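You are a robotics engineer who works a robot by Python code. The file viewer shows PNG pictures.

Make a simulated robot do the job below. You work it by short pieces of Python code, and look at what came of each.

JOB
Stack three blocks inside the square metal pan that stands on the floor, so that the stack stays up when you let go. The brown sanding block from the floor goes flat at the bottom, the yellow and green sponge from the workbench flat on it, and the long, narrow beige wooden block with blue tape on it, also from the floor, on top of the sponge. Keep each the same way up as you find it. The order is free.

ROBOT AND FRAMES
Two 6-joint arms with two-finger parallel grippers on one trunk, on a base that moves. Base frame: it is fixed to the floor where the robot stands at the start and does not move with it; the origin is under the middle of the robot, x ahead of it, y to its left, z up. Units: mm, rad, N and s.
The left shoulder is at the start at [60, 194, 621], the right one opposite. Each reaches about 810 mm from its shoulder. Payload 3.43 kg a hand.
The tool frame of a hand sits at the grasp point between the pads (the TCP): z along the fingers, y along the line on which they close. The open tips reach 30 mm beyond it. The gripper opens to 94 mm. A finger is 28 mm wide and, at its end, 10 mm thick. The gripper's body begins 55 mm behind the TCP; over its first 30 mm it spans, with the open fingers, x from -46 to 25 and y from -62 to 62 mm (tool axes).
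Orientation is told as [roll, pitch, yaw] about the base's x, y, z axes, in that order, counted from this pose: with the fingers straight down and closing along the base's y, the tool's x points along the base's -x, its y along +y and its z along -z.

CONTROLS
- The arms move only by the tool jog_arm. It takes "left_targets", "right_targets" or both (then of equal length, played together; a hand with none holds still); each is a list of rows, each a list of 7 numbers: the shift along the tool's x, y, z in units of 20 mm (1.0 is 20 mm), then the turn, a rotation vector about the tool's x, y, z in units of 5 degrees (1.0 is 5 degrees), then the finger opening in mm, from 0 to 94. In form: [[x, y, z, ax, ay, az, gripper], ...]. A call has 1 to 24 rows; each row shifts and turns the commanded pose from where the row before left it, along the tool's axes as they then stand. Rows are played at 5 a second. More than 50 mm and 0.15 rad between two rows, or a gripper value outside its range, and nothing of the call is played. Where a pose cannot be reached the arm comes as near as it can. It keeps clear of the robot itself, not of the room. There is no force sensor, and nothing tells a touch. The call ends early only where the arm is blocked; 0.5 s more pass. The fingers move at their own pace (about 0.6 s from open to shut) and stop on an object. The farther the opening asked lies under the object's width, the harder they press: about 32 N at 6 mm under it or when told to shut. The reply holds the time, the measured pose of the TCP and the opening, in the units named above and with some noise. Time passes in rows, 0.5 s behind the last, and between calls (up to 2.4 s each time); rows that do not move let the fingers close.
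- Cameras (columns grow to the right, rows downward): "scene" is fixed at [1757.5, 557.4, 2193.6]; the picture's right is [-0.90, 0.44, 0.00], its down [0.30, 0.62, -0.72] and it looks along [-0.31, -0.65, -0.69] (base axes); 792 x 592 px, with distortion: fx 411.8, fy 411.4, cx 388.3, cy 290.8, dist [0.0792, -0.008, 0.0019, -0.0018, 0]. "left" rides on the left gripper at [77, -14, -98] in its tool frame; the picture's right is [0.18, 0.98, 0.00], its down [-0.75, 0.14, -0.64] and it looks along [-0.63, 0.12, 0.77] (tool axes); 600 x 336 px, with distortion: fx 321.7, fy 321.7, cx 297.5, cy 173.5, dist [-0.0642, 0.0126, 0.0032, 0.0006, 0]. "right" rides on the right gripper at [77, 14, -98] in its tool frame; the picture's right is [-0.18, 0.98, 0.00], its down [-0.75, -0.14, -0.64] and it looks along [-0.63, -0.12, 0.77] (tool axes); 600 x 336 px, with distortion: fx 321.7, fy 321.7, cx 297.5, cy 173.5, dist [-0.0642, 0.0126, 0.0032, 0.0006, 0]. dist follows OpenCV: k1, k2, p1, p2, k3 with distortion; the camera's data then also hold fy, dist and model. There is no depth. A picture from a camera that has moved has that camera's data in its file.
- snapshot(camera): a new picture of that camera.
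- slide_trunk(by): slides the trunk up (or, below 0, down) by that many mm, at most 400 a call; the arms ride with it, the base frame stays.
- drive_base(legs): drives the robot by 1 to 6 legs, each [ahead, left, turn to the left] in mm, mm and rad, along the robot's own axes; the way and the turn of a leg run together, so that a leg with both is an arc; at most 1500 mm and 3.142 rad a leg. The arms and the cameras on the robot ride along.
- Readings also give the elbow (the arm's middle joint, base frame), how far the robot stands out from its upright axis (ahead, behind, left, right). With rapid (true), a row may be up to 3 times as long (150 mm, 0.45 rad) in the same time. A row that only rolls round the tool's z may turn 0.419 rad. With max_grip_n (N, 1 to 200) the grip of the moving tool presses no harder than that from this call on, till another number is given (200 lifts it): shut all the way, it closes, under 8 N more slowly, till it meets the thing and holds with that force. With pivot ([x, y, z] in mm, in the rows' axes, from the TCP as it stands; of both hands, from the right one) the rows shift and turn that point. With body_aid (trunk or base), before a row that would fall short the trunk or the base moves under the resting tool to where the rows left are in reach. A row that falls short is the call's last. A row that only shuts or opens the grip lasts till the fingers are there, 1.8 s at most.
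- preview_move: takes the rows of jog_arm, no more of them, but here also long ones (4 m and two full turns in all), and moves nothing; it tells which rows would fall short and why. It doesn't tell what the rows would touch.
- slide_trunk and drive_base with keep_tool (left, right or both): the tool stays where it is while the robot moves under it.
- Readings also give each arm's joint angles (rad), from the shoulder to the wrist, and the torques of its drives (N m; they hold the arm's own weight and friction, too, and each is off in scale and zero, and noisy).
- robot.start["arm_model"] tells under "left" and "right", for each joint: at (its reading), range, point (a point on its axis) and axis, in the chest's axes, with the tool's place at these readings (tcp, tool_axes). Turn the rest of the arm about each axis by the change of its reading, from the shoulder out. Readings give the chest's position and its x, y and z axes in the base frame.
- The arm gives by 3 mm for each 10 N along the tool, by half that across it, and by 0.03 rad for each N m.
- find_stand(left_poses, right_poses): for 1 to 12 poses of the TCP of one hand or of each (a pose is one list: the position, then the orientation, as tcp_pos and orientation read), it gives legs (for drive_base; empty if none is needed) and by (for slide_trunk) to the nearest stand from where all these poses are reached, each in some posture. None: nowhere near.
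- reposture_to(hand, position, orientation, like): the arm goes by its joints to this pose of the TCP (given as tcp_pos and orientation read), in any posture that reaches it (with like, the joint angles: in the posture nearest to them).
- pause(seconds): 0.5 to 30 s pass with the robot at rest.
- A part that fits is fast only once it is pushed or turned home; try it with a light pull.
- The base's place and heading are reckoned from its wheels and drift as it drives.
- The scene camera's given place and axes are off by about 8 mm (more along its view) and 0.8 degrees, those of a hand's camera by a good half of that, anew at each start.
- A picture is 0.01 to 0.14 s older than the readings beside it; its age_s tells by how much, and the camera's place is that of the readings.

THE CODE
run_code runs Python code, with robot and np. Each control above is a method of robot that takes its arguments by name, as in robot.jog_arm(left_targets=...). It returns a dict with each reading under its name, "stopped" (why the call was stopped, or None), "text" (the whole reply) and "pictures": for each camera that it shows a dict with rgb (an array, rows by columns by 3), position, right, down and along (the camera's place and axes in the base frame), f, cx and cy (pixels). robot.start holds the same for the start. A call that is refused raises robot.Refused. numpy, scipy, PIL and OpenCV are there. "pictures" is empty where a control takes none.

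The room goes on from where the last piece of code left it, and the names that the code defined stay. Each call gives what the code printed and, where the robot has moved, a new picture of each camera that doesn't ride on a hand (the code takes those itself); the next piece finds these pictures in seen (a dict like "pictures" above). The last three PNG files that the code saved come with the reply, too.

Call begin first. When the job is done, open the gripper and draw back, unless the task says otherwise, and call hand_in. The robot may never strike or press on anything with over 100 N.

Request:
begin()

```text
The code runs in /workdir/runs/start0.
time_s: 0.0
left_tcp_pos: [495.9, 68.1, 372.5]
left_orientation: [0.001, 0.0, -0.001]
left_gripper_width: 94.1
left_joint angles: [-0.232, 0.981, 0.0, 1.667, -0.576, 0.66, 0.721]
left_joint torques: [-6.42, -9.47, -0.11, -2.57, -0.14, -0.1, 0.15]
left_elbow: [336.0, 185.1, 781.4]
right_tcp_pos: [406.8, -355.1, 289.7]
right_orientation: [0.0, 0.0, 0.0]
right_gripper_width: 93.9
right_joint angles: [0.51, 0.846, 0.0, 1.92, -1.005, 0.361, 0.438]
right_joint torques: [-5.88, -14.39, 0.36, -1.35, 0.1, -0.13, -0.09]
right_elbow: [290.5, -378.6, 749.8]
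trunk travel left (down, up): [-50.0, 540.0]
robot x, y, heading: [4.3, -1.7, -0.0]
stands out: [552.0, 302.0, 355.0, 446.0]
chest position: [-1.3, 1.0, 621.3]
chest axes: [[1.0, 0.0, 0.0], [0.0, 1.0, 0.0], [0.0, 0.0, 1.0]]
at 0 s; pictures: scene
```

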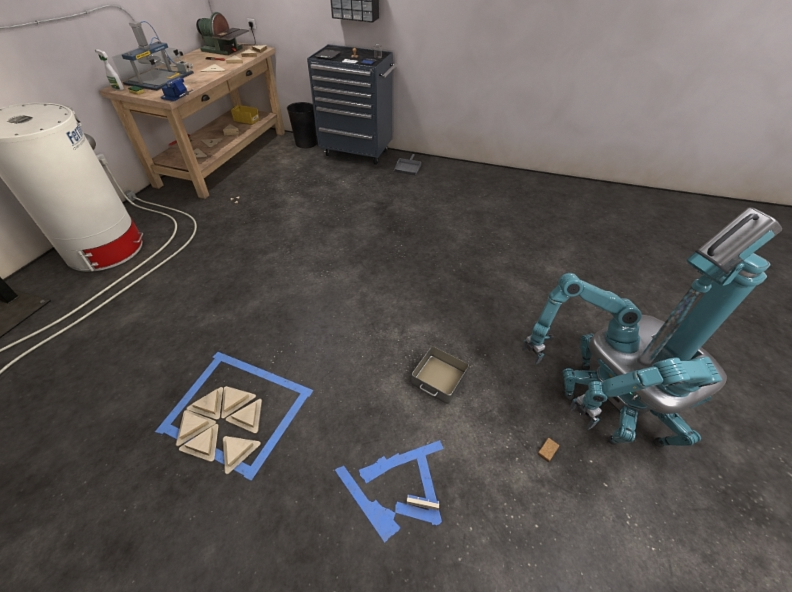

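```python
import cv2, json
from PIL import Image
s=robot.start
print(s.keys())
for k in s:
    if k not in('pictures','text'): print(k, s[k])
p=s['pictures']['scene']
print({k:v for k,v in p.items() if k!='rgb'})
im=Image.fromarray(p['rgb'])
im.crop((320,320,640,560)).resize((1280,960),Image.LANCZOS).save('a.png')
im.crop((80,0,320,200)).resize((1200,1000),Image.LANCZOS).save('b.png')
print([m for m in dir(robot) if not m.startswith('_')])
```

```text
dict_keys(['stopped', 'text', 'time_s', 'left_tcp_pos', 'left_orientation', 'left_gripper_width', 'left_joint angles', 'left_joint torques', 'left_elbow', 'right_tcp_pos', 'right_orientation', 'right_gripper_width', 'right_joint angles', 'right_joint torques', 'right_elbow', 'trunk travel left (down, up)', 'robot x, y, heading', 'stands out', 'chest position', 'chest axes', 'pictures', 'arm_model'])
stopped None
time_s 0.0
left_tcp_pos [495.9, 68.1, 372.5]
left_orientation [0.001, 0.0, -0.001]
left_gripper_width 94.1
left_joint angles [-0.232, 0.981, 0.0, 1.667, -0.576, 0.66, 0.721]
left_joint torques [-6.42, -9.47, -0.11, -2.57, -0.14, -0.1, 0.15]
left_elbow [336.0, 185.1, 781.4]
right_tcp_pos [406.8, -355.1, 289.7]
right_orientation [0.0, 0.0, 0.0]
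right_gripper_width 93.9
right_joint angles [0.51, 0.846, 0.0, 1.92, -1.005, 0.361, 0.438]
right_joint torques [-5.88, -14.39, 0.36, -1.35, 0.1, -0.13, -0.09]
right_elbow [290.5, -378.6, 749.8]
trunk travel left (down, up) [-50.0, 540.0]
robot x, y, heading [4.3, -1.7, -0.0]
stands out [552.0, 302.0, 355.0, 446.0]
chest position [-1.3, 1.0, 621.3]
chest axes [[1.0, 0.0, 0.0], [0.0, 1.0, 0.0], [0.0, 0.0, 1.0]]
arm_model {'left': {'at': [-0.23213, 0.98157, 0.0, 1.66731, -0.57544, 0.65939, 0.72012], 'range': [[-2.25147, 2.25147], [-1.46608, 2.05949], [0.0, 0.0], [0.03491, 2.56563], [-2.86234, 2.86234], [-2.00713, 2.00713], [-3.00197, 3.00197]], 'point': [[60.0, 140.8, -146.8], [60.0, 194.4, 0.0], [137.3, 195.4, 56.2], [336.7, 183.7, 161.4], [408.2, 146.3, 108.2], [496.2, 68.9, -43.0], [496.2, 68.9, -113.0]], 'axis': [[0.0, 0.3429, 0.9394], [0.23, 0.9142, -0.3337], [0.0, 0.0, 0.0], [0.23, 0.9142, -0.3337], [-0.4604, 0.4043, 0.7903], [0.6595, 0.7517, -0.0004], [0.0002, 0.0003, 1.0]], 'slides': [False, False, False, False, False, False, False], 'tcp': [496.2, 68.9, -248.0], 'tool_axes': [[-1.0, 0.0001, 0.0002], [0.0001, 1.0, -0.0003], [-0.0002, -0.0003, -1.0]]}, 'right': {'at': [0.50929, 0.84596, 0.0, 1.91951, -1.00548, 0.36198, 0.43843], 'range': [[-2.25147, 2.25147], [-1.46608, 2.05949], [0.0, 0.0], [0.03491, 2.56563], [-2.86234, 2.86234], [-2.00713, 2.00713], [-3.00197, 3.00197]], 'point': [[60.0, -140.8, -146.8], [60.0, -194.4, 0.0], [122.5, -248.9, 47.6], [288.5, -377.7, 130.1], [345.8, -383.4, 52.5], [407.1, -354.6, -126.5], [407.1, -354.5, -196.5]], 'axis': [[0.0, 0.3429, -0.9394], [0.4875, 0.8202, 0.2994], [0.0, 0.0, 0.0], [0.4875, 0.8202, 0.2994], [0.3206, 0.1508, -0.9351], [-0.4246, 0.9054, 0.0004], [0.0, 0.0005, -1.0]], 'slides': [False, False, False, False, False,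 False, False], 'tcp': [407.1, -354.5, -331.5], 'tool_axes': [[-1.0, -0.0001, 0.0], [-0.0001, 1.0, 0.0005], [0.0, 0.0005, -1.0]]}}
{'position': array([1757.5,  557.4, 2193.6]), 'right': array([-0.9   ,  0.4359,  0.    ]), 'down': array([ 0.3024,  0.6244, -0.7201]), 'along': array([-0.3139, -0.6481, -0.6938]), 'f': 411.8, 'cx': 388.3, 'cy': 290.8, 'fy': 411.4, 'dist': array([ 0.0792, -0.008 ,  0.0019, -0.0018,  0.    ]), 'model': 'radial', 'age_s': 0.076}
['Refused', 'start']
at 0 s; pictures: a.png, b.png
```

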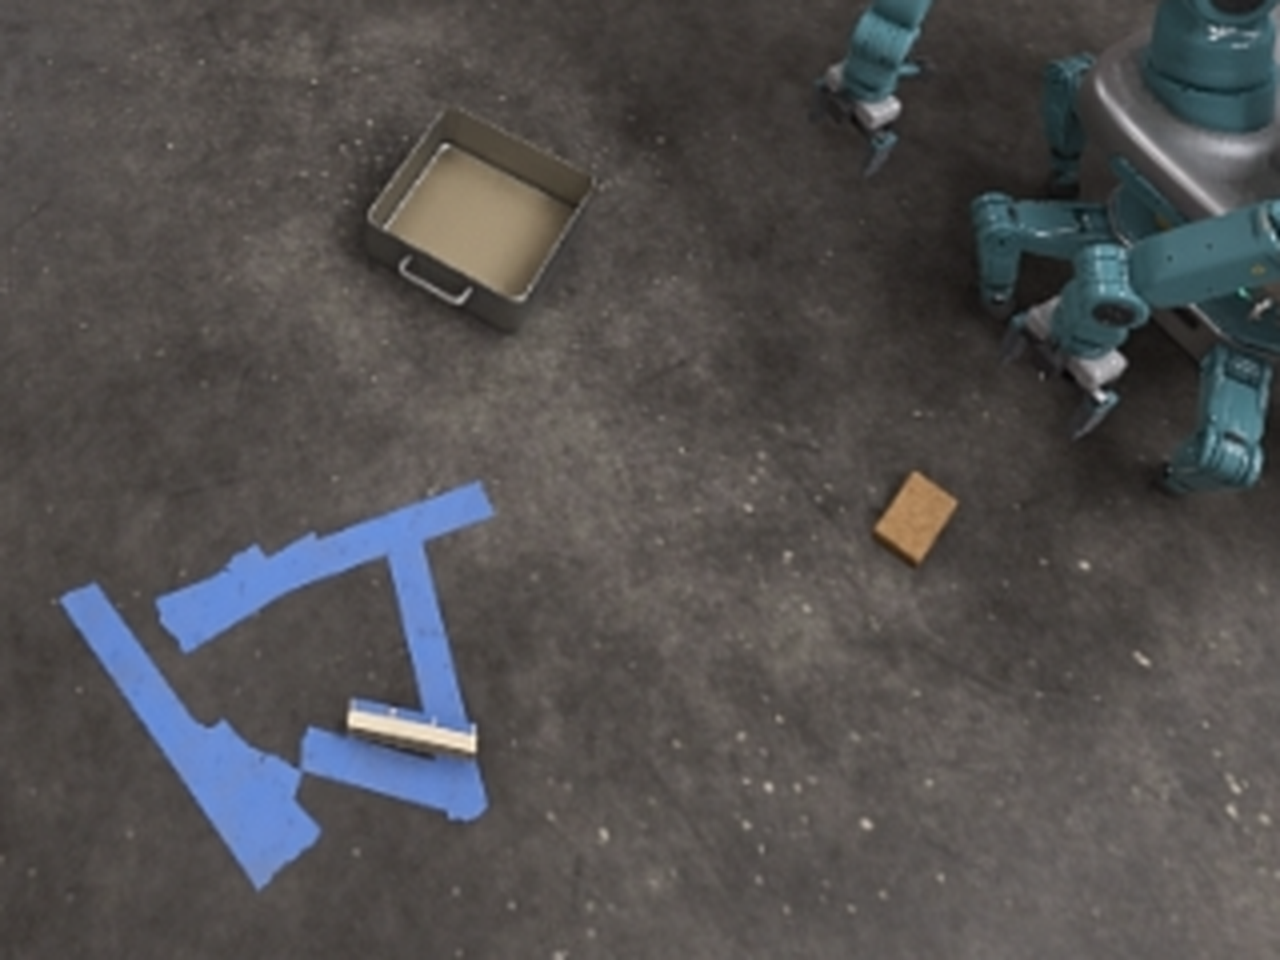

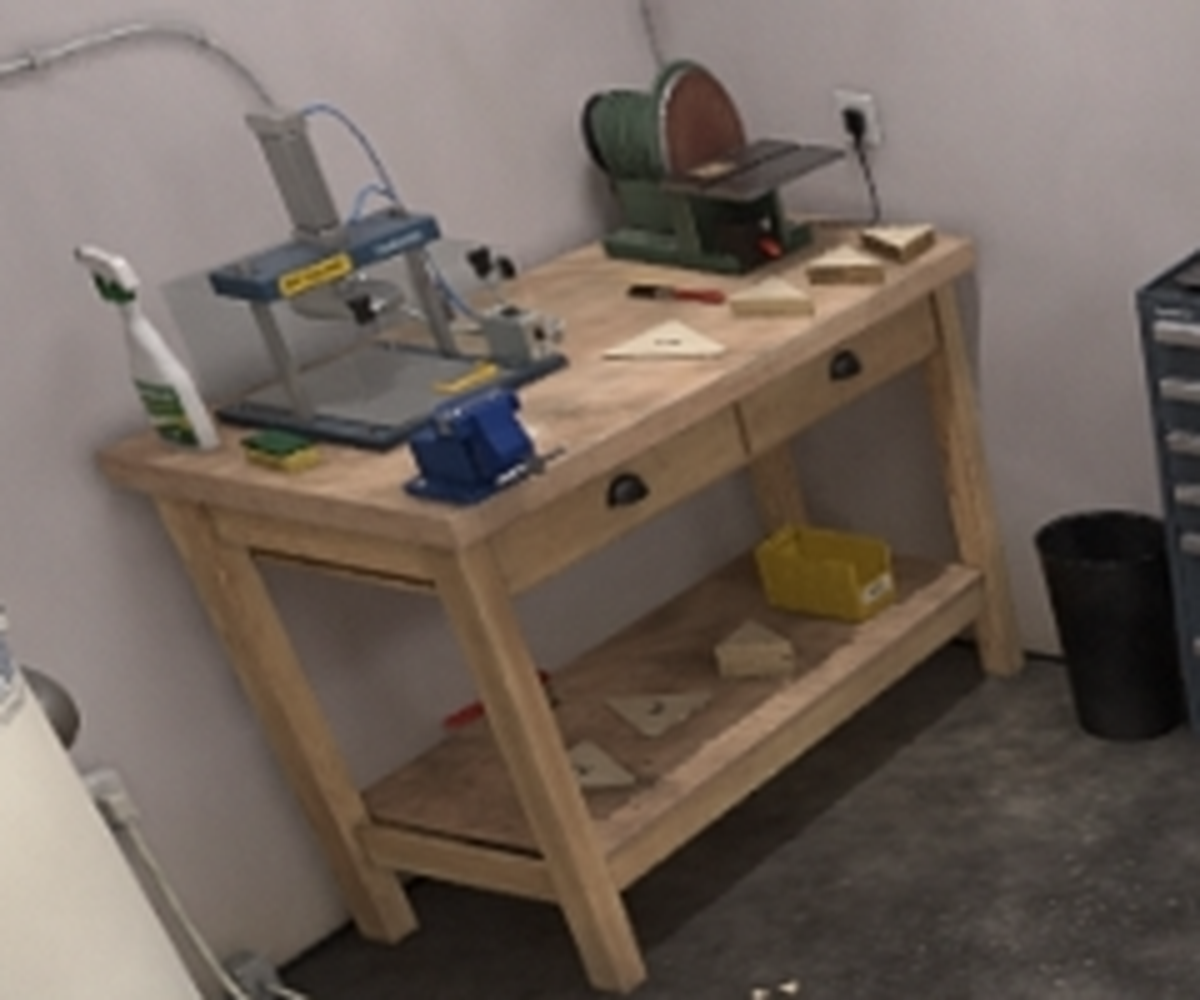

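```python
from scipy.spatial.transform import Rotation as Ro
def Kof(p): return np.array([[p['f'],0,p['cx']],[0,p.get('fy',p['f']),p['cy']],[0,0,1.]])
def Rof(p): return np.array([p['right'],p['down'],p['along']]).T
def ray(p,u,v):
    n=cv2.undistortPoints(np.array([[[u,v]]],float),Kof(p),np.array(p['dist'],float),None,None,None) if False else cv2.undistortPointsIter(np.array([[[u,v]]],float),Kof(p),np.array(p['dist'],float),None,None,(3,100,1e-9))
    d=Rof(p)@np.array([n[0,0,0],n[0,0,1],1]); return d/np.linalg.norm(d)
def hit(p,u,v,z=0):
    d=ray(p,u,v); o=np.array(p['position'],float); return o+d*(z-o[2])/d[2]
def proj(p,X):
    X=np.atleast_2d(np.array(X,float)); c=(X-np.array(p['position']))@np.linalg.inv(Rof(p)).T
    uv,_=cv2.projectPoints(c,np.zeros(3),np.zeros(3),Kof(p),np.array(p['dist'],float)); return uv[:,0]
def tri(obs):
    A=np.zeros((3,3));b=np.zeros(3)
    for p,u,v in obs:
        d=ray(p,u,v);M=np.eye(3)-np.outer(d,d);A+=M;b+=M@np.array(p['position'])
    X=np.linalg.solve(A,b)
    return X,[np.round(proj(p,X)[0]-[u,v],1) for p,u,v in obs]
np.set_printoptions(precision=3,suppress=True,linewidth=150)
P0=p
A=lambda u,v:(320+u/4-.5,320+v/4-.5)
B=lambda u,v:(80+u/5-.5,v/5-.5)
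print('sand',[hit(p,*A(*q),25) for q in[(918,472),(958,502),(915,560),(875,530)]])
print('wood',[hit(p,*A(*q),30) for q in[(350,705),(476,730)]])
print('pan top',[hit(p,*A(*q),90) for q in[(452,108),(596,180),(522,298),(368,217)]])
print('pan bot',[hit(p,*A(*q),0) for q in[(445,146),(513,333),(368,250)]])
print('legs',[hit(p,*B(*q),0) for q in[(390,945),(620,995),(1003,678)]])
for z in (800,850,900):
  print(z,'bench',[hit(p,*B(*q),z) for q in[(95,455),(462,520),(975,240)]], 'sponge',hit(p,*B(282,447),z+25))
print('drum',[hit(p,*q,0) for q in[(70,265),(105,272),(140,252)]])
print('cable',[hit(p,*q,0) for q in[(135,198),(190,215),(197,228),(175,256),(100,305),(0,372)]])
print('bits',[hit(p,*q,0) for q in[(235,199),]])
print('tapesq',[hit(p,*q,0) for q in[(218,352),(313,391),(250,479),(156,432)]])
print('cab',[hit(p,*q,0) for q in[(322,155),(378,165),(305,148),(405,172)]])
```

```text
sand [array([488.642, -46.994,  25.   ]), array([469.716,   7.454,  25.   ]), array([576.036,  43.589,  25.   ]), array([596.041,  -8.912,  25.   ])]
wood [array([1329.345, -113.154,   30.   ]), array([1204.03 ,  -21.983,   30.   ])]
pan top [array([ 774.901, -817.789,   90.   ]), array([ 645.567, -600.43 ,   90.   ]), array([ 859.592, -473.211,   90.   ]), array([ 995.288, -692.832,   90.   ])]
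pan bot [array([ 783.137, -813.469,    0.   ]), array([ 864.913, -472.846,    0.   ]), array([ 991.431, -692.747,    0.   ])]
legs [array([ 2191.88 , -3823.564,     0.   ]), array([ 1819.861, -3450.525,     0.   ]), array([  755.606, -4569.61 ,     0.   ])]
800 bench [array([ 2331.427, -4218.863,   800.   ]), array([ 1791.931, -3682.274,   800.   ]), array([  526.787, -5045.943,   800.   ])] sponge [ 2034.352 -4074.48    825.   ]
850 bench [array([ 2310.835, -4047.499,   850.   ]), array([ 1790.695, -3530.161,   850.   ]), array([  570.943, -4844.905,   850.   ])] sponge [ 2024.237 -3905.26    875.   ]
900 bench [array([ 2290.244, -3876.134,   900.   ]), array([ 1789.46 , -3378.049,   900.   ]), array([  615.099, -4643.867,   900.   ])] sponge [ 2014.123 -3736.041   925.   ]
drum [array([ 2882.781, -2847.659,     0.   ]), array([ 2651.765, -2644.146,     0.   ]), array([ 2405.116, -2803.114,     0.   ])]
cable [array([ 2394.557, -3718.771,     0.   ]), array([ 1973.849, -3205.474,     0.   ]), array([ 1947.216, -2965.543,     0.   ]), array([ 2161.453, -2629.534,     0.   ]), array([ 2683.719, -2262.052,     0.   ]), array([ 3187.285, -1882.108,     0.   ])]
bits [array([ 1550.076, -3317.503,     0.   ])]
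tapesq [array([ 2021.358, -1458.291,     0.   ]), array([1560.446, -900.005,    0.   ]), array([2005.676, -550.968,    0.   ]), array([ 2408.253, -1039.815,     0.   ])]
cab [array([  467.097, -3855.638,     0.   ]), array([  -14.724, -3363.39 ,     0.   ]), array([  588.085, -4107.294,     0.   ]), array([ -212.574, -3091.712,     0.   ])]
at 0 s; pictures: none, as the robot has not moved
```

```python
def snap(c,name=None,sc=2):
    r=robot.snapshot(camera=c); p=r['pictures'][c]
    if name:
        im=Image.fromarray(p['rgb']); im.resize((int(im.width*sc),int(im.height*sc)),Image.LANCZOS).save(name)
    return p
pl=snap('left','l.png');pr=snap('right','r.png')
print({k:v for k,v in pl.items() if k!='rgb'})
```

```text
{'position': array([418.7,  55.8, 472.3]), 'right': array([-0.186,  0.983, -0.   ]), 'down': array([0.754, 0.143, 0.641]), 'along': array([ 0.63 ,  0.119, -0.767]), 'f': 321.7, 'cx': 297.5, 'cy': 173.5, 'fy': 321.7, 'dist': array([-0.064,  0.013,  0.003,  0.001,  0.   ]), 'model': 'radial', 'age_s': 0.075}
at 0 s; pictures: l.png, r.png
```

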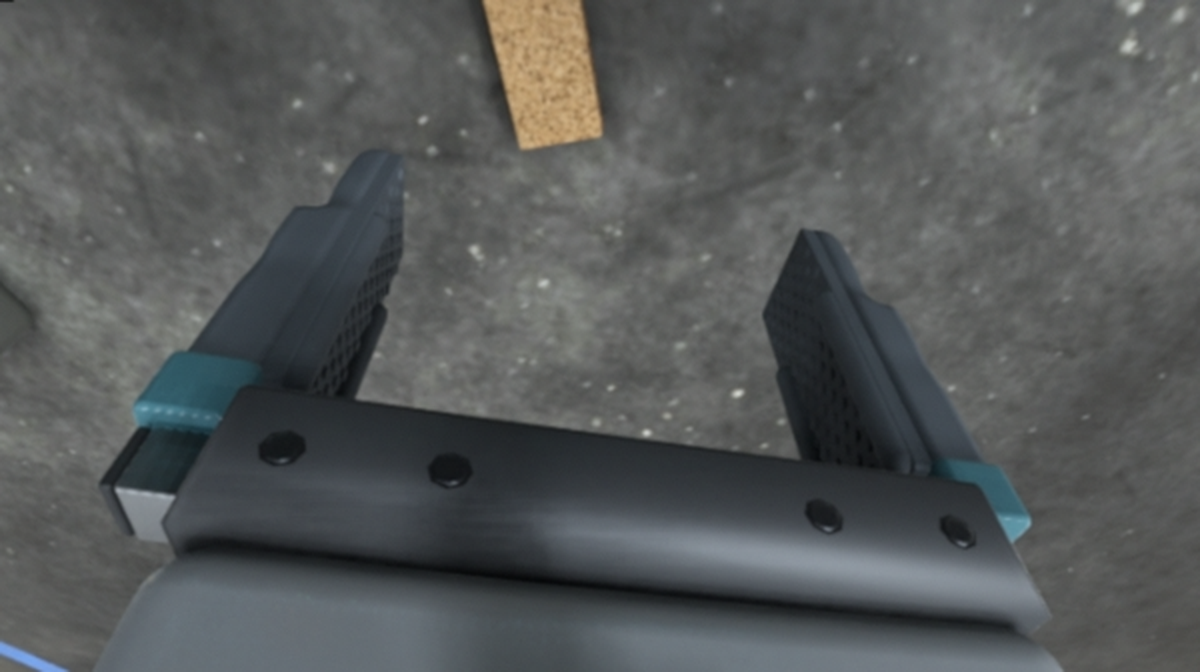

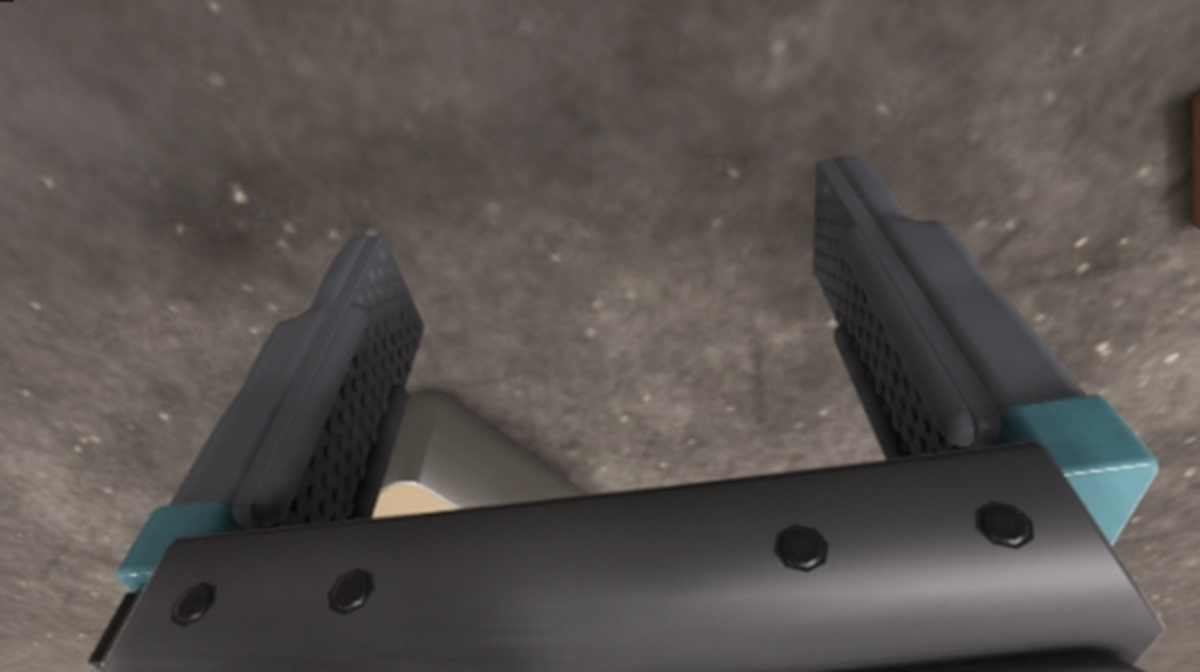

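```python
R0=np.diag([-1.,1,-1])
def Rm(o): return Ro.from_euler('xyz',o).as_matrix()@R0
def ori(R): return Ro.from_matrix(R@R0.T).as_euler('xyz')
S=dict(robot.start)
grip={'left':94.,'right':94.}
def upd(r):
    for k,v in r.items():
        if k not in('pictures',): S[k]=v
    return r
def pose(h): return np.array(S[h+'_tcp_pos'],float),Rm(S[h+'_orientation'])
def mkrows(p0,Ra,p1,Rb,g,step=30,astep=0.1,nmin=1):
    rv=Ro.from_matrix(Ra.T@Rb).as_rotvec()
    n=max(nmin,int(np.ceil(np.linalg.norm(p1-p0)/step)),int(np.ceil(np.linalg.norm(rv)/astep)))
    rows=[];R=Ra.copy();dR=Ro.from_rotvec(rv/n).as_matrix()
    for i in range(n):
        d=R.T@((p1-p0)/n)/20
        rows.append([*map(float,d),*map(float,np.degrees(rv/n)/5),float(g)]);R=R@dR
    return rows
def st(h=None):
    for k in ([h] if h else ['left','right']):
        print(k,S[k+'_tcp_pos'],S[k+'_orientation'],'w',S[k+'_gripper_width'],'q',S[k+'_joint angles'],'tq',S[k+'_joint torques'])
    print('  base',S['robot x, y, heading'],'chest',S['chest position'],'trunk',S['trunk travel left (down, up)'],'t',S['time_s'],'stopped',S['stopped'])
def move(h,pos=None,o=None,g=None,step=30,astep=0.1,quiet=False,**kw):
    p0,Ra=pose(h)
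    p1=p0 if pos is None else np.array(pos,float)
    Rb=Ra if o is None else (Rm(o) if np.ndim(o)==1 else np.array(o))
    if g is not None: grip[h]=g
    rows=mkrows(p0,Ra,p1,Rb,grip[h],step,astep)
    for i in range(0,len(rows),24):
        r=upd(robot.jog_arm(**{h+'_targets':rows[i:i+24]},**kw))
        if r['stopped']: print('STOP',r['text']);break
    if not quiet: st(h)
    return r
def prev(h,pos,o):
    p0,Ra=pose(h);Rb=Rm(o) if np.ndim(o)==1 else np.array(o)
    rows=mkrows(p0,Ra,np.array(pos,float),Rb,grip[h],1e9,1e9,nmin=12)
    r=robot.preview_move(**{h+'_targets':rows});print(r['text']);return r
print(hit(pl,520/2,150/2,25),hit(pl,602/2,137/2,25),hit(pl,483/2,0,25))
prev('left',[530,0,15],[0,0,0.3])
r=move('left',[430,0,200],[0,0,0.3])
print(r['text']); print(r['pictures'].keys())
pl1=snap('left','l.png')
```

```text
[612.809  36.892  25.   ] [592.268  93.572  25.   ] [516.785   1.781  25.   ]
left hand would fall short: row 11, 12 (row 11: joint 2 at its end (1 is at the shoulder); short by 32.0 mm and 0.017 rad; no clear posture reaches the last pose from here; it does with the base 200.0 mm ahead and 0.0 to the left; with body_aid the robot looks for a place from which the rows are in reach)
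left [431.2, -1.3, 202.6] [-0.003, -0.002, 0.299] w 94.1 q [-0.284, 1.435, 0.0, 1.597, -1.033, 0.391, 1.599] tq [-6.64, -9.02, -0.01, -1.03, -0.08, -0.05, 0.15]
  base [4.3, -1.7, -0.0] chest [-1.3, 1.0, 621.3] trunk [-50.0, 540.0] t 2.2 stopped None
time_s: 2.2
left_tcp_pos: [431.2, -1.3, 202.6]
left_orientation: [-0.003, -0.002, 0.299]
left_gripper_width: 94.1
left_joint angles: [-0.284, 1.435, 0.0, 1.597, -1.033, 0.391, 1.599]
left_joint torques: [-6.64, -9.02, -0.01, -1.03, -0.08, -0.05, 0.15]
left_elbow: [367.9, 110.0, 659.1]
right_tcp_pos: [406.8, -355.1, 289.7]
right_orientation: [0.0, 0.0, 0.0]
right_gripper_width: 93.9
right_joint angles: [0.51, 0.846, 0.0, 1.92, -1.005, 0.361, 0.438]
right_joint torques: [-5.96, -14.3, 0.51, -1.62, 0.04, -0.08, -0.08]
right_elbow: [285.9, -379.0, 750.7]
left joints allow a turn about the tool's z of: [4.538, -1.396]
trunk travel left (down, up): [-50.0, 540.0]
robot x, y, heading: [4.3, -1.7, -0.0]
stands out: [479.0, 302.0, 355.0, 446.0]
chest position: [-1.3, 1.0, 621.3]
chest axes: [[1.0, -0.0001, 0.0001], [0.0001, 1.0, 0.0], [-0.0001, 0.0, 1.0]]
dict_keys([])
at 2 s; pictures: scene, l.png
```

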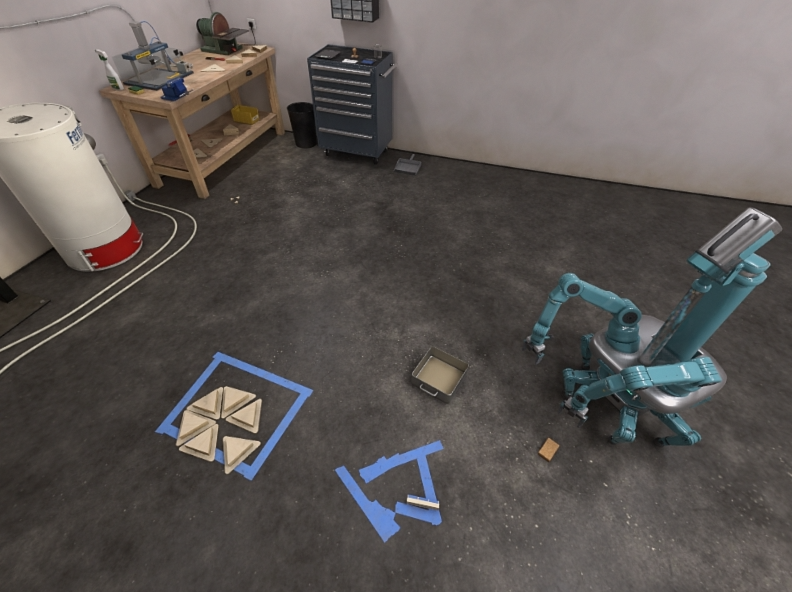

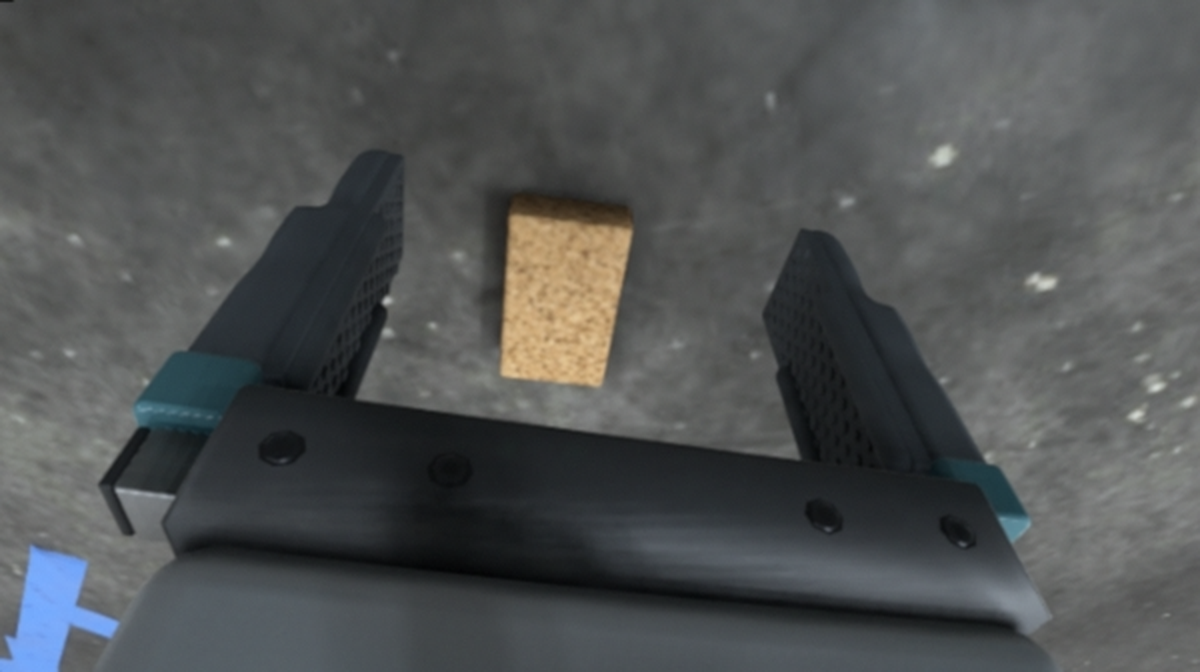

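```python
H=lambda u,v,s=2:((u+.5)/s-.5,(v+.5)/s-.5)
print(tri([(pl,*H(520,150)),(pl1,*H(501,376))]))
print(tri([(pl,*H(603,137)),(pl1,*H(602,386))]))
for z in (20,25,30):
    print(z,[hit(pl1,*H(*q),z) for q in[(501,376),(602,386),(632,226),(510,213)]])
print([hit(pl1,*H(*q),0) for q in[(514,194),(628,206)]])
def crop(p,box,name,sc=6):
    im=Image.fromarray(p['rgb']).crop(box); im.resize((im.width*sc,im.height*sc),Image.BICUBIC).save(name)
crop(pl1,(220,80,340,210),'a.png',7)
for h in('left','right'):
  print(robot.find_stand(**{h+'_poses':[[545,35,15,0,0,0.35],[545,35,150,0,0,0.35]]})['text'])
```

```text
(array([615.746,  35.36 ,  18.975]), [array([-0.6,  0.3]), array([ 0.9, -0.2])])
(array([595.945,  93.379,  17.122]), [array([-0.9,  0.5]), array([ 1.2, -0.3])])
20 [array([615.583,  34.314,  20.   ]), array([594.727,  91.037,  20.   ]), array([492.212,  53.011,  20.   ]), array([513.628,  -3.088,  20.   ])]
25 [array([611.043,  33.071,  25.   ]), array([590.559,  88.783,  25.   ]), array([489.871,  51.435,  25.   ]), array([510.905,  -3.664,  25.   ])]
30 [array([606.503,  31.829,  30.   ]), array([586.391,  86.529,  30.   ]), array([487.53 ,  49.859,  30.   ]), array([508.183,  -4.24 ,  30.   ])]
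[array([513.535,  -3.245,   0.   ]), array([492.355,  51.661,  -0.   ])]
legs: [[225.0, 0.0, 0.0]]
by: 0.0
legs: [[225.0, 300.0, 0.0], [0.0, 0.0, 0.262]]
by: 0.0
at 2 s; pictures: scene, a.png
```

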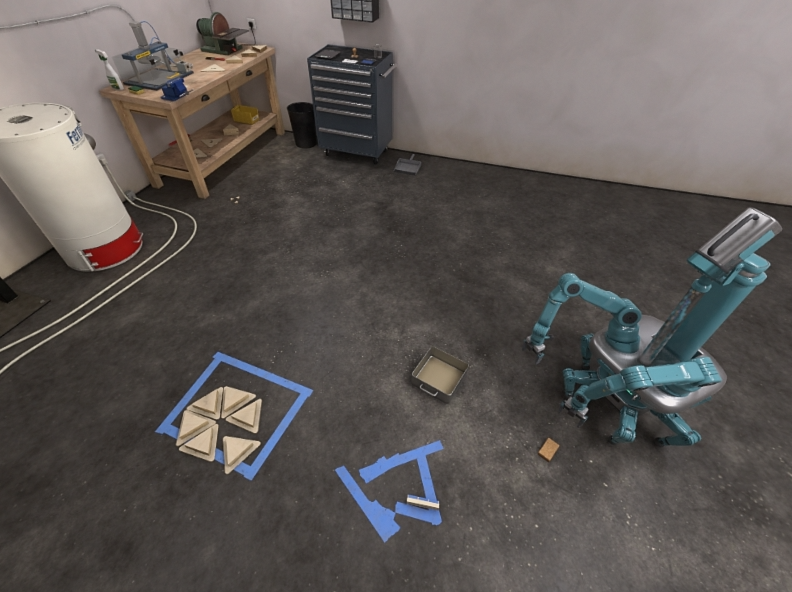

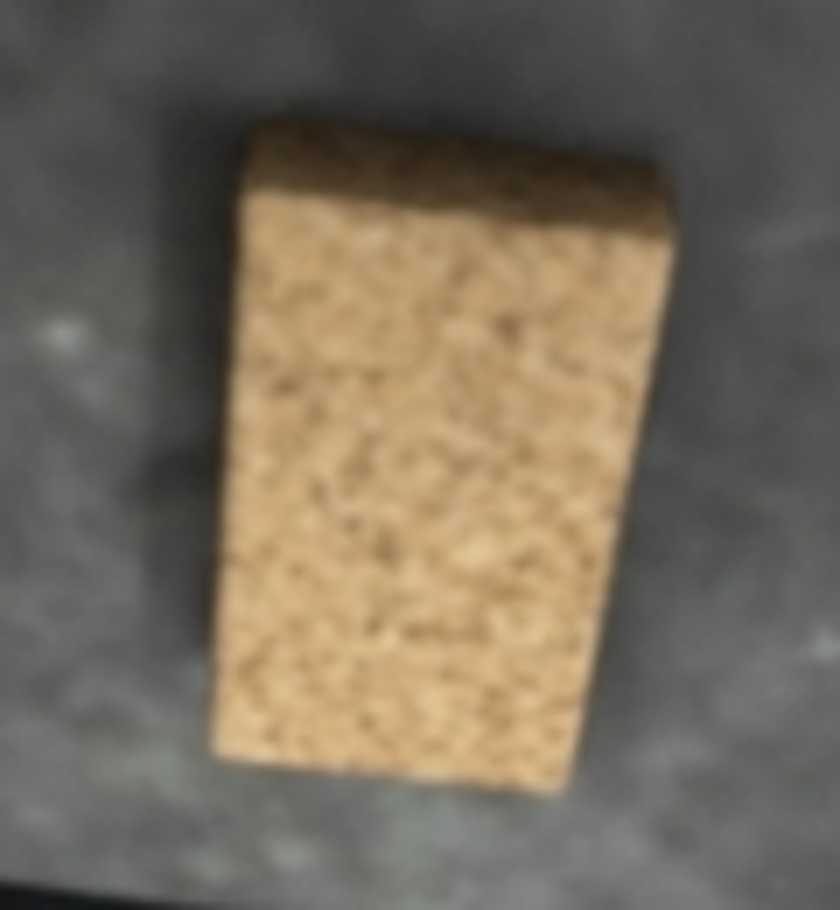

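```python
from scipy.optimize import least_squares
AM=robot.start['arm_model']
def fk(h,q,allp=False):
    m=AM[h];R=np.eye(3);t=np.zeros(3);pts=[]
    for i in range(7):
        a=np.array(m['axis'][i]);pt=np.array(m['point'][i])
        pts.append(R@pt+t)
        if np.linalg.norm(a)<.5: continue
        Ri=Ro.from_rotvec(a/np.linalg.norm(a)*(q[i]-m['at'][i])).as_matrix()
        t=t+R@(pt-Ri@pt);R=R@Ri
    out=(R@np.array(m['tcp'])+t,R@np.array(m['tool_axes']).T)
    return out+(np.array(pts),) if allp else out
idx=[0,1,3,4,5,6]
def ik(h,p,R,q0=None):
    m=AM[h];q0=np.array(m['at'] if q0 is None else q0,float);rg=np.array(m['range'])[idx]
    def f(x):
        q=np.zeros(7);q[idx]=x;a,b=fk(h,q);return np.r_[a-p,200*Ro.from_matrix(b.T@R).as_rotvec()]
    r=least_squares(f,np.clip(q0[idx],rg[:,0]+1e-3,rg[:,1]-1e-3),bounds=(rg[:,0],rg[:,1]))
    q=np.zeros(7);q[idx]=r.x;return q,np.linalg.norm(r.fun)
print(fk('left',S['left_joint angles'])[0]+S['chest position'])
for z in (30,):
  for y in (0,60,120,200,280):
    for x in (350,400,450,500,550,600):
        q,e=ik('left',np.array([x,y,z-571.]),Rm([0,0,0]),S['left_joint angles'])
        print(x,y,z,q,round(e,1))
```

```text
[429.704   1.615 202.167]
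350 0 30 [-0.229  1.775  0.     1.516 -1.756  0.347  2.01 ] 0.0
400 0 30 [-0.196  1.785  0.     1.329 -1.302  0.356  1.493] 0.0
450 0 30 [-0.171  1.831  0.     1.085 -0.903  0.445  1.034] 0.0
500 0 30 [-0.152  1.946  0.     0.714 -0.613  0.63   0.679] 0.0
550 0 30 [-0.131  2.059  0.     0.376 -0.492  0.762  0.491] 17.3
600 0 30 [-0.111  2.059  0.     0.308 -0.477  0.727  0.439] 47.2
350 60 30 [-0.038  1.71   0.     1.627 -2.031  0.392  2.104] 0.0
400 60 30 [-0.033  1.713  0.     1.447 -1.589  0.35   1.625] 0.0
450 60 30 [-0.028  1.748  0.     1.222 -1.109  0.393  1.107] 0.0
500 60 30 [-0.025  1.831  0.     0.912 -0.745  0.53   0.698] 0.0
550 60 30 [-0.021  2.059  0.     0.318 -0.483  0.819  0.362] 4.3
600 60 30 [-0.011  2.059  0.     0.254 -0.469  0.776  0.321] 35.2
350 120 30 [ 0.155  1.645  0.     1.697 -2.184  0.427  2.065] 0.0
400 120 30 [ 0.132  1.646  0.     1.52  -1.77   0.354  1.642] 0.0
450 120 30 [ 0.116  1.678  0.     1.302 -1.254  0.367  1.11 ] 0.0
500 120 30 [ 0.103  1.752  0.     1.016 -0.833  0.479  0.664] 0.0
550 120 30 [ 0.092  1.943  0.     0.499 -0.531  0.739  0.312] 0.0
600 120 30 [ 0.091  2.038  0.     0.233 -0.463  0.803  0.206] 27.7
350 200 30 [ 0.393  1.556  0.     1.728 -2.263  0.424  1.893] 0.0
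400 200 30 [ 0.34   1.565  0.     1.552 -1.846  0.342  1.501] 0.0
450 200 30 [ 0.299  1.603  0.     1.337 -1.303  0.347  0.969] 0.0
500 200 30 [ 0.267  1.678  0.     1.058 -0.855  0.454  0.518] 0.0
550 200 30 [ 0.241  1.847  0.     0.597 -0.552  0.688  0.188] 0.0
600 200 30 [ 0.226  1.99   0.     0.233 -0.452  0.81   0.057] 24.4
350 280 30 [ 0.593  1.475  0.     1.687 -2.208  0.362  1.618] 0.0
400 280 30 [ 0.522  1.499  0.     1.51  -1.721  0.305  1.179] 0.0
450 280 30 [ 0.465  1.549  0.     1.291 -1.163  0.34   0.651] 0.0
500 280 30 [ 0.418  1.638  0.     1.002 -0.76   0.472  0.26 ] 0.0
550 280 30 [ 0.38   1.853  0.     0.458 -0.483  0.756 -0.038] 0.0
600 280 30 [ 0.355  1.939  0.     0.233 -0.434  0.799 -0.092] 28.8
at 2 s; pictures: none, as the robot has not moved
```

```python
r=upd(robot.slide_trunk(by=-50)); st()
r=upd(robot.drive_base(legs=[[90,-50,0]])); st()
cal=[]
for pos,o in [([500,0,200],[0,0,0.3]),([540,30,120],[0,0,0.35]),([540,-20,170],[0,0,0.9]),([520,110,170],[0,0,-0.5]),([560,60,230],[0,0.3,0.2]),([520,100,200],[-0.25,0.15,0.2]),([540,-10,200],[0.25,0.15,0.3]),([480,20,110],[0,-0.15,0.3]),([510,30,90],[0,0,0.35])]:
    move('left',pos,o,quiet=True); upd(robot.pause(seconds=0.5))
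    cal.append(snap('left'))
    print(S['left_tcp_pos'],S['left_orientation'])
ims=[c['rgb'] for c in cal]
Image.fromarray(np.vstack([np.hstack(ims[i*3:i*3+3]) for i in range(3)])).save('a.png')
```

```text
left [430.9, 0.6, 152.3] [-0.002, -0.002, 0.297] w 94.1 q [-0.284, 1.436, 0.0, 1.597, -1.035, 0.393, 1.6] tq [-5.97, -9.65, 0.36, -1.52, -0.22, -0.15, 0.14]
right [406.9, -354.8, 239.5] [0.0, 0.0, 0.0] w 93.9 q [0.51, 0.848, 0.0, 1.918, -1.009, 0.361, 0.442] tq [-5.08, -14.31, 0.75, -2.21, 0.01, -0.15, -0.04]
  base [4.3, -1.7, -0.0] chest [1.2, 0.2, 571.8] trunk [0.0, 590.0] t 3.5 stopped None
left [522.2, -49.4, 151.5] [-0.002, -0.002, 0.297] w 94.1 q [-0.284, 1.438, 0.0, 1.595, -1.035, 0.393, 1.6] tq [-6.41, -9.53, -0.1, -1.03, -0.19, -0.18, 0.11]
right [498.2, -405.0, 239.8] [0.0, 0.0, 0.0] w 93.9 q [0.51, 0.848, 0.0, 1.92, -1.009, 0.361, 0.442] tq [-4.92, -13.93, 0.47, -1.71, 0.09, -0.16, -0.1]
  base [90.6, -47.2, -0.002] chest [91.7, -49.7, 571.5] trunk [-1.0, 589.0] t 6.0 stopped None
[500.3, 0.1, 200.2] [-0.002, -0.002, 0.299]
[539.9, 30.0, 119.6] [0.001, 0.001, 0.351]
[539.5, -20.9, 170.3] [0.002, 0.001, 0.902]
[518.6, 110.4, 170.5] [0.008, -0.003, -0.502]
[562.1, 59.7, 229.5] [-0.003, 0.303, 0.195]
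[519.7, 101.8, 201.6] [-0.253, 0.156, 0.204]
[538.0, -11.4, 197.9] [0.254, 0.149, 0.302]
[480.4, 20.3, 111.3] [-0.003, -0.151, 0.302]
[512.0, 31.5, 87.8] [0.005, -0.004, 0.35]
at 25 s; pictures: scene, a.png
```

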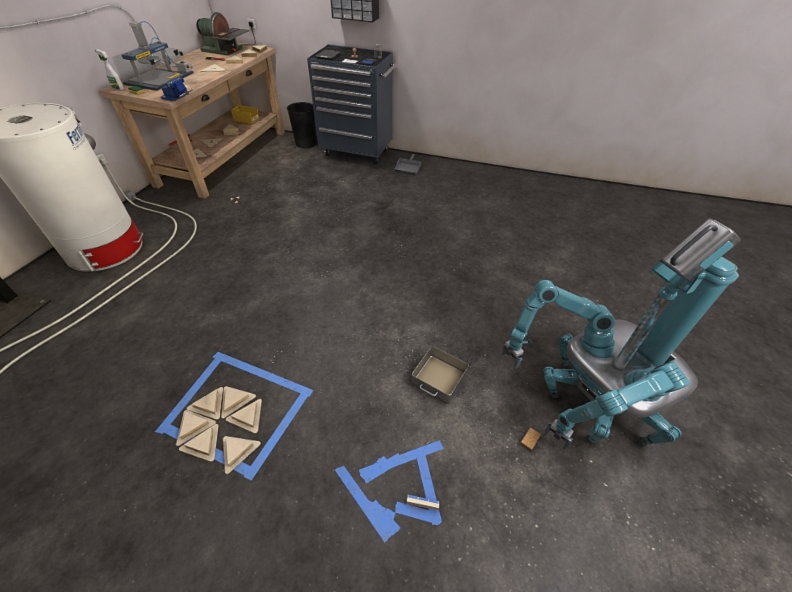

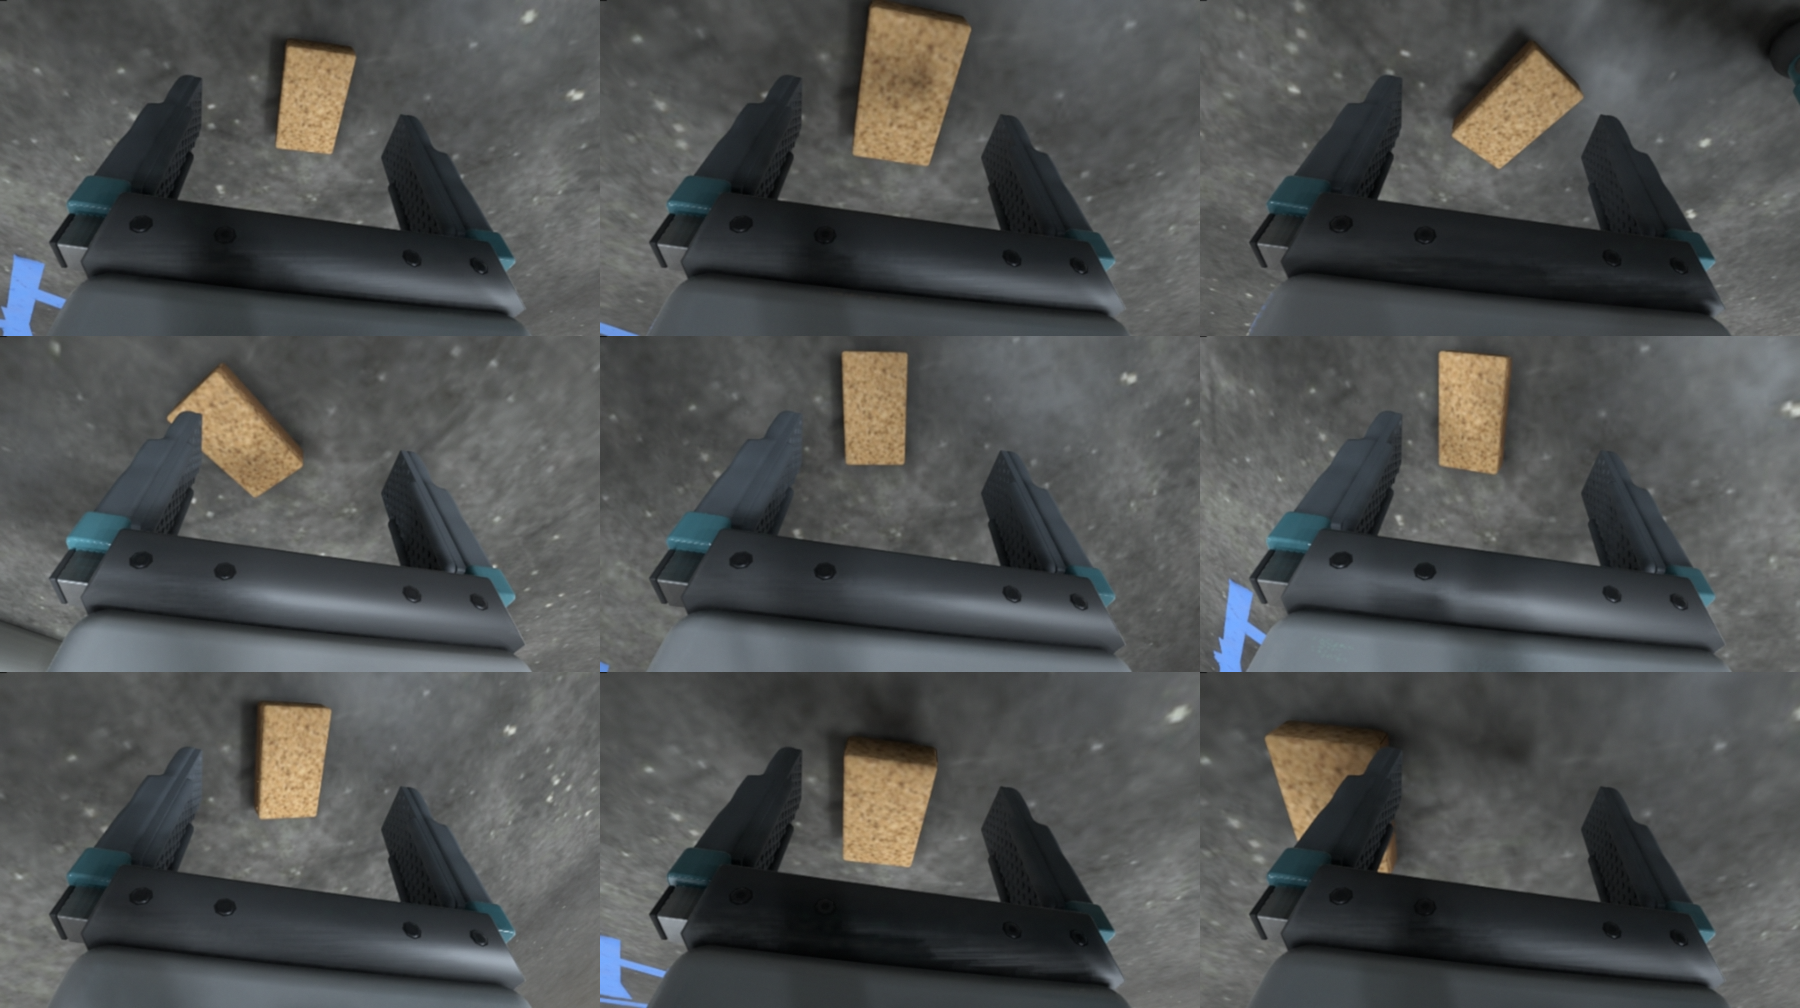

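```python
st(); print(S['text'])
sc=seen['scene']
crop(sc,(480,330,680,490),'a.png',6)
Image.fromarray(cal[-1]['rgb']).resize((1200,672),Image.LANCZOS).save('l.png')
q=np.array([-0.284,1.438,0,1.595,-1.035,.393,1.6])
for pos,o in [([500,0,200],[0,0,0.3]),([540,30,120],[0,0,0.35]),([540,-20,170],[0,0,0.9]),([520,110,170],[0,0,-0.5]),([560,60,230],[0,0.3,0.2]),([520,100,200],[-0.25,0.15,0.2]),([540,-10,200],[0.25,0.15,0.3]),([480,20,110],[0,-0.15,0.3]),([510,30,90],[0,0,0.35])]:
    q,e=ik('left',np.array(pos)-np.array(S['chest position']),Rm(o),q);print(q,e)
```

```text
left [512.0, 31.5, 87.8] [0.005, -0.004, 0.35] w 94.1 q [-0.035, 1.524, 0.0, 1.6, -1.489, 0.356, 1.873] tq [-6.35, -8.89, 0.0, -0.09, -0.17, -0.16, 0.16]
right [498.2, -404.9, 239.7] [0.0, 0.0, 0.0] w 93.9 q [0.51, 0.848, 0.0, 1.92, -1.009, 0.361, 0.442] tq [-5.22, -14.15, 0.65, -1.54, 0.05, -0.16, -0.1]
  base [90.6, -47.1, -0.002] chest [91.7, -49.6, 571.5] trunk [-1.0, 589.0] t 25.3 stopped None
time_s: 25.3
left_tcp_pos: [512.0, 31.5, 87.8]
left_orientation: [0.005, -0.004, 0.35]
left_gripper_width: 94.1
left_joint angles: [-0.035, 1.524, 0.0, 1.6, -1.489, 0.356, 1.873]
left_joint torques: [-6.35, -8.89, 0.0, -0.09, -0.17, -0.16, 0.16]
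left_elbow: [471.2, 128.5, 556.5]
right_tcp_pos: [498.2, -404.9, 239.7]
right_orientation: [0.0, 0.0, 0.0]
right_gripper_width: 93.9
right_joint angles: [0.51, 0.848, 0.0, 1.92, -1.009, 0.361, 0.442]
right_joint torques: [-5.22, -14.15, 0.65, -1.54, 0.05, -0.16, -0.1]
right_elbow: [380.7, -430.7, 702.7]
trunk travel left (down, up): [-1.0, 589.0]
robot x, y, heading: [90.6, -47.1, -0.002]
stands out: [469.0, 315.0, 356.0, 447.0]
chest position: [91.7, -49.6, 571.5]
chest axes: [[1.0, 0.0, 0.0], [0.0, 1.0, 0.0], [0.0, 0.0, 1.0]]
[-0.223  1.229  0.     1.876 -1.252  0.36   1.769] 1.9093501620057517e-13
[-0.06   1.448  0.     1.573 -1.199  0.376  1.588] 1.9458252980227238e-13
[-0.222  1.364  0.     1.619 -0.983  0.414  2.077] 2.5705603830181216e-13
[ 0.094  1.207  0.     1.846 -1.422  0.352  0.813] 1.7490806155493722e-13
[-0.039  1.226  0.     1.455 -0.368  0.811  0.593] 1.8072125475777714e-13
[ 0.179  1.119  0.     1.817 -0.309  0.297  0.356] 1.5020226778159448e-11
[-0.277  1.395  0.     1.399 -0.62   0.841  1.131] 1.9220051016481417e-13
[-0.124  1.48   0.     1.852 -2.165  0.497  2.602] 2.6331839854340216e-13
[-0.037  1.518  0.     1.611 -1.499  0.351  1.884] 3.0013028339232616e-13
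at 25 s; pictures: a.png, l.png
```

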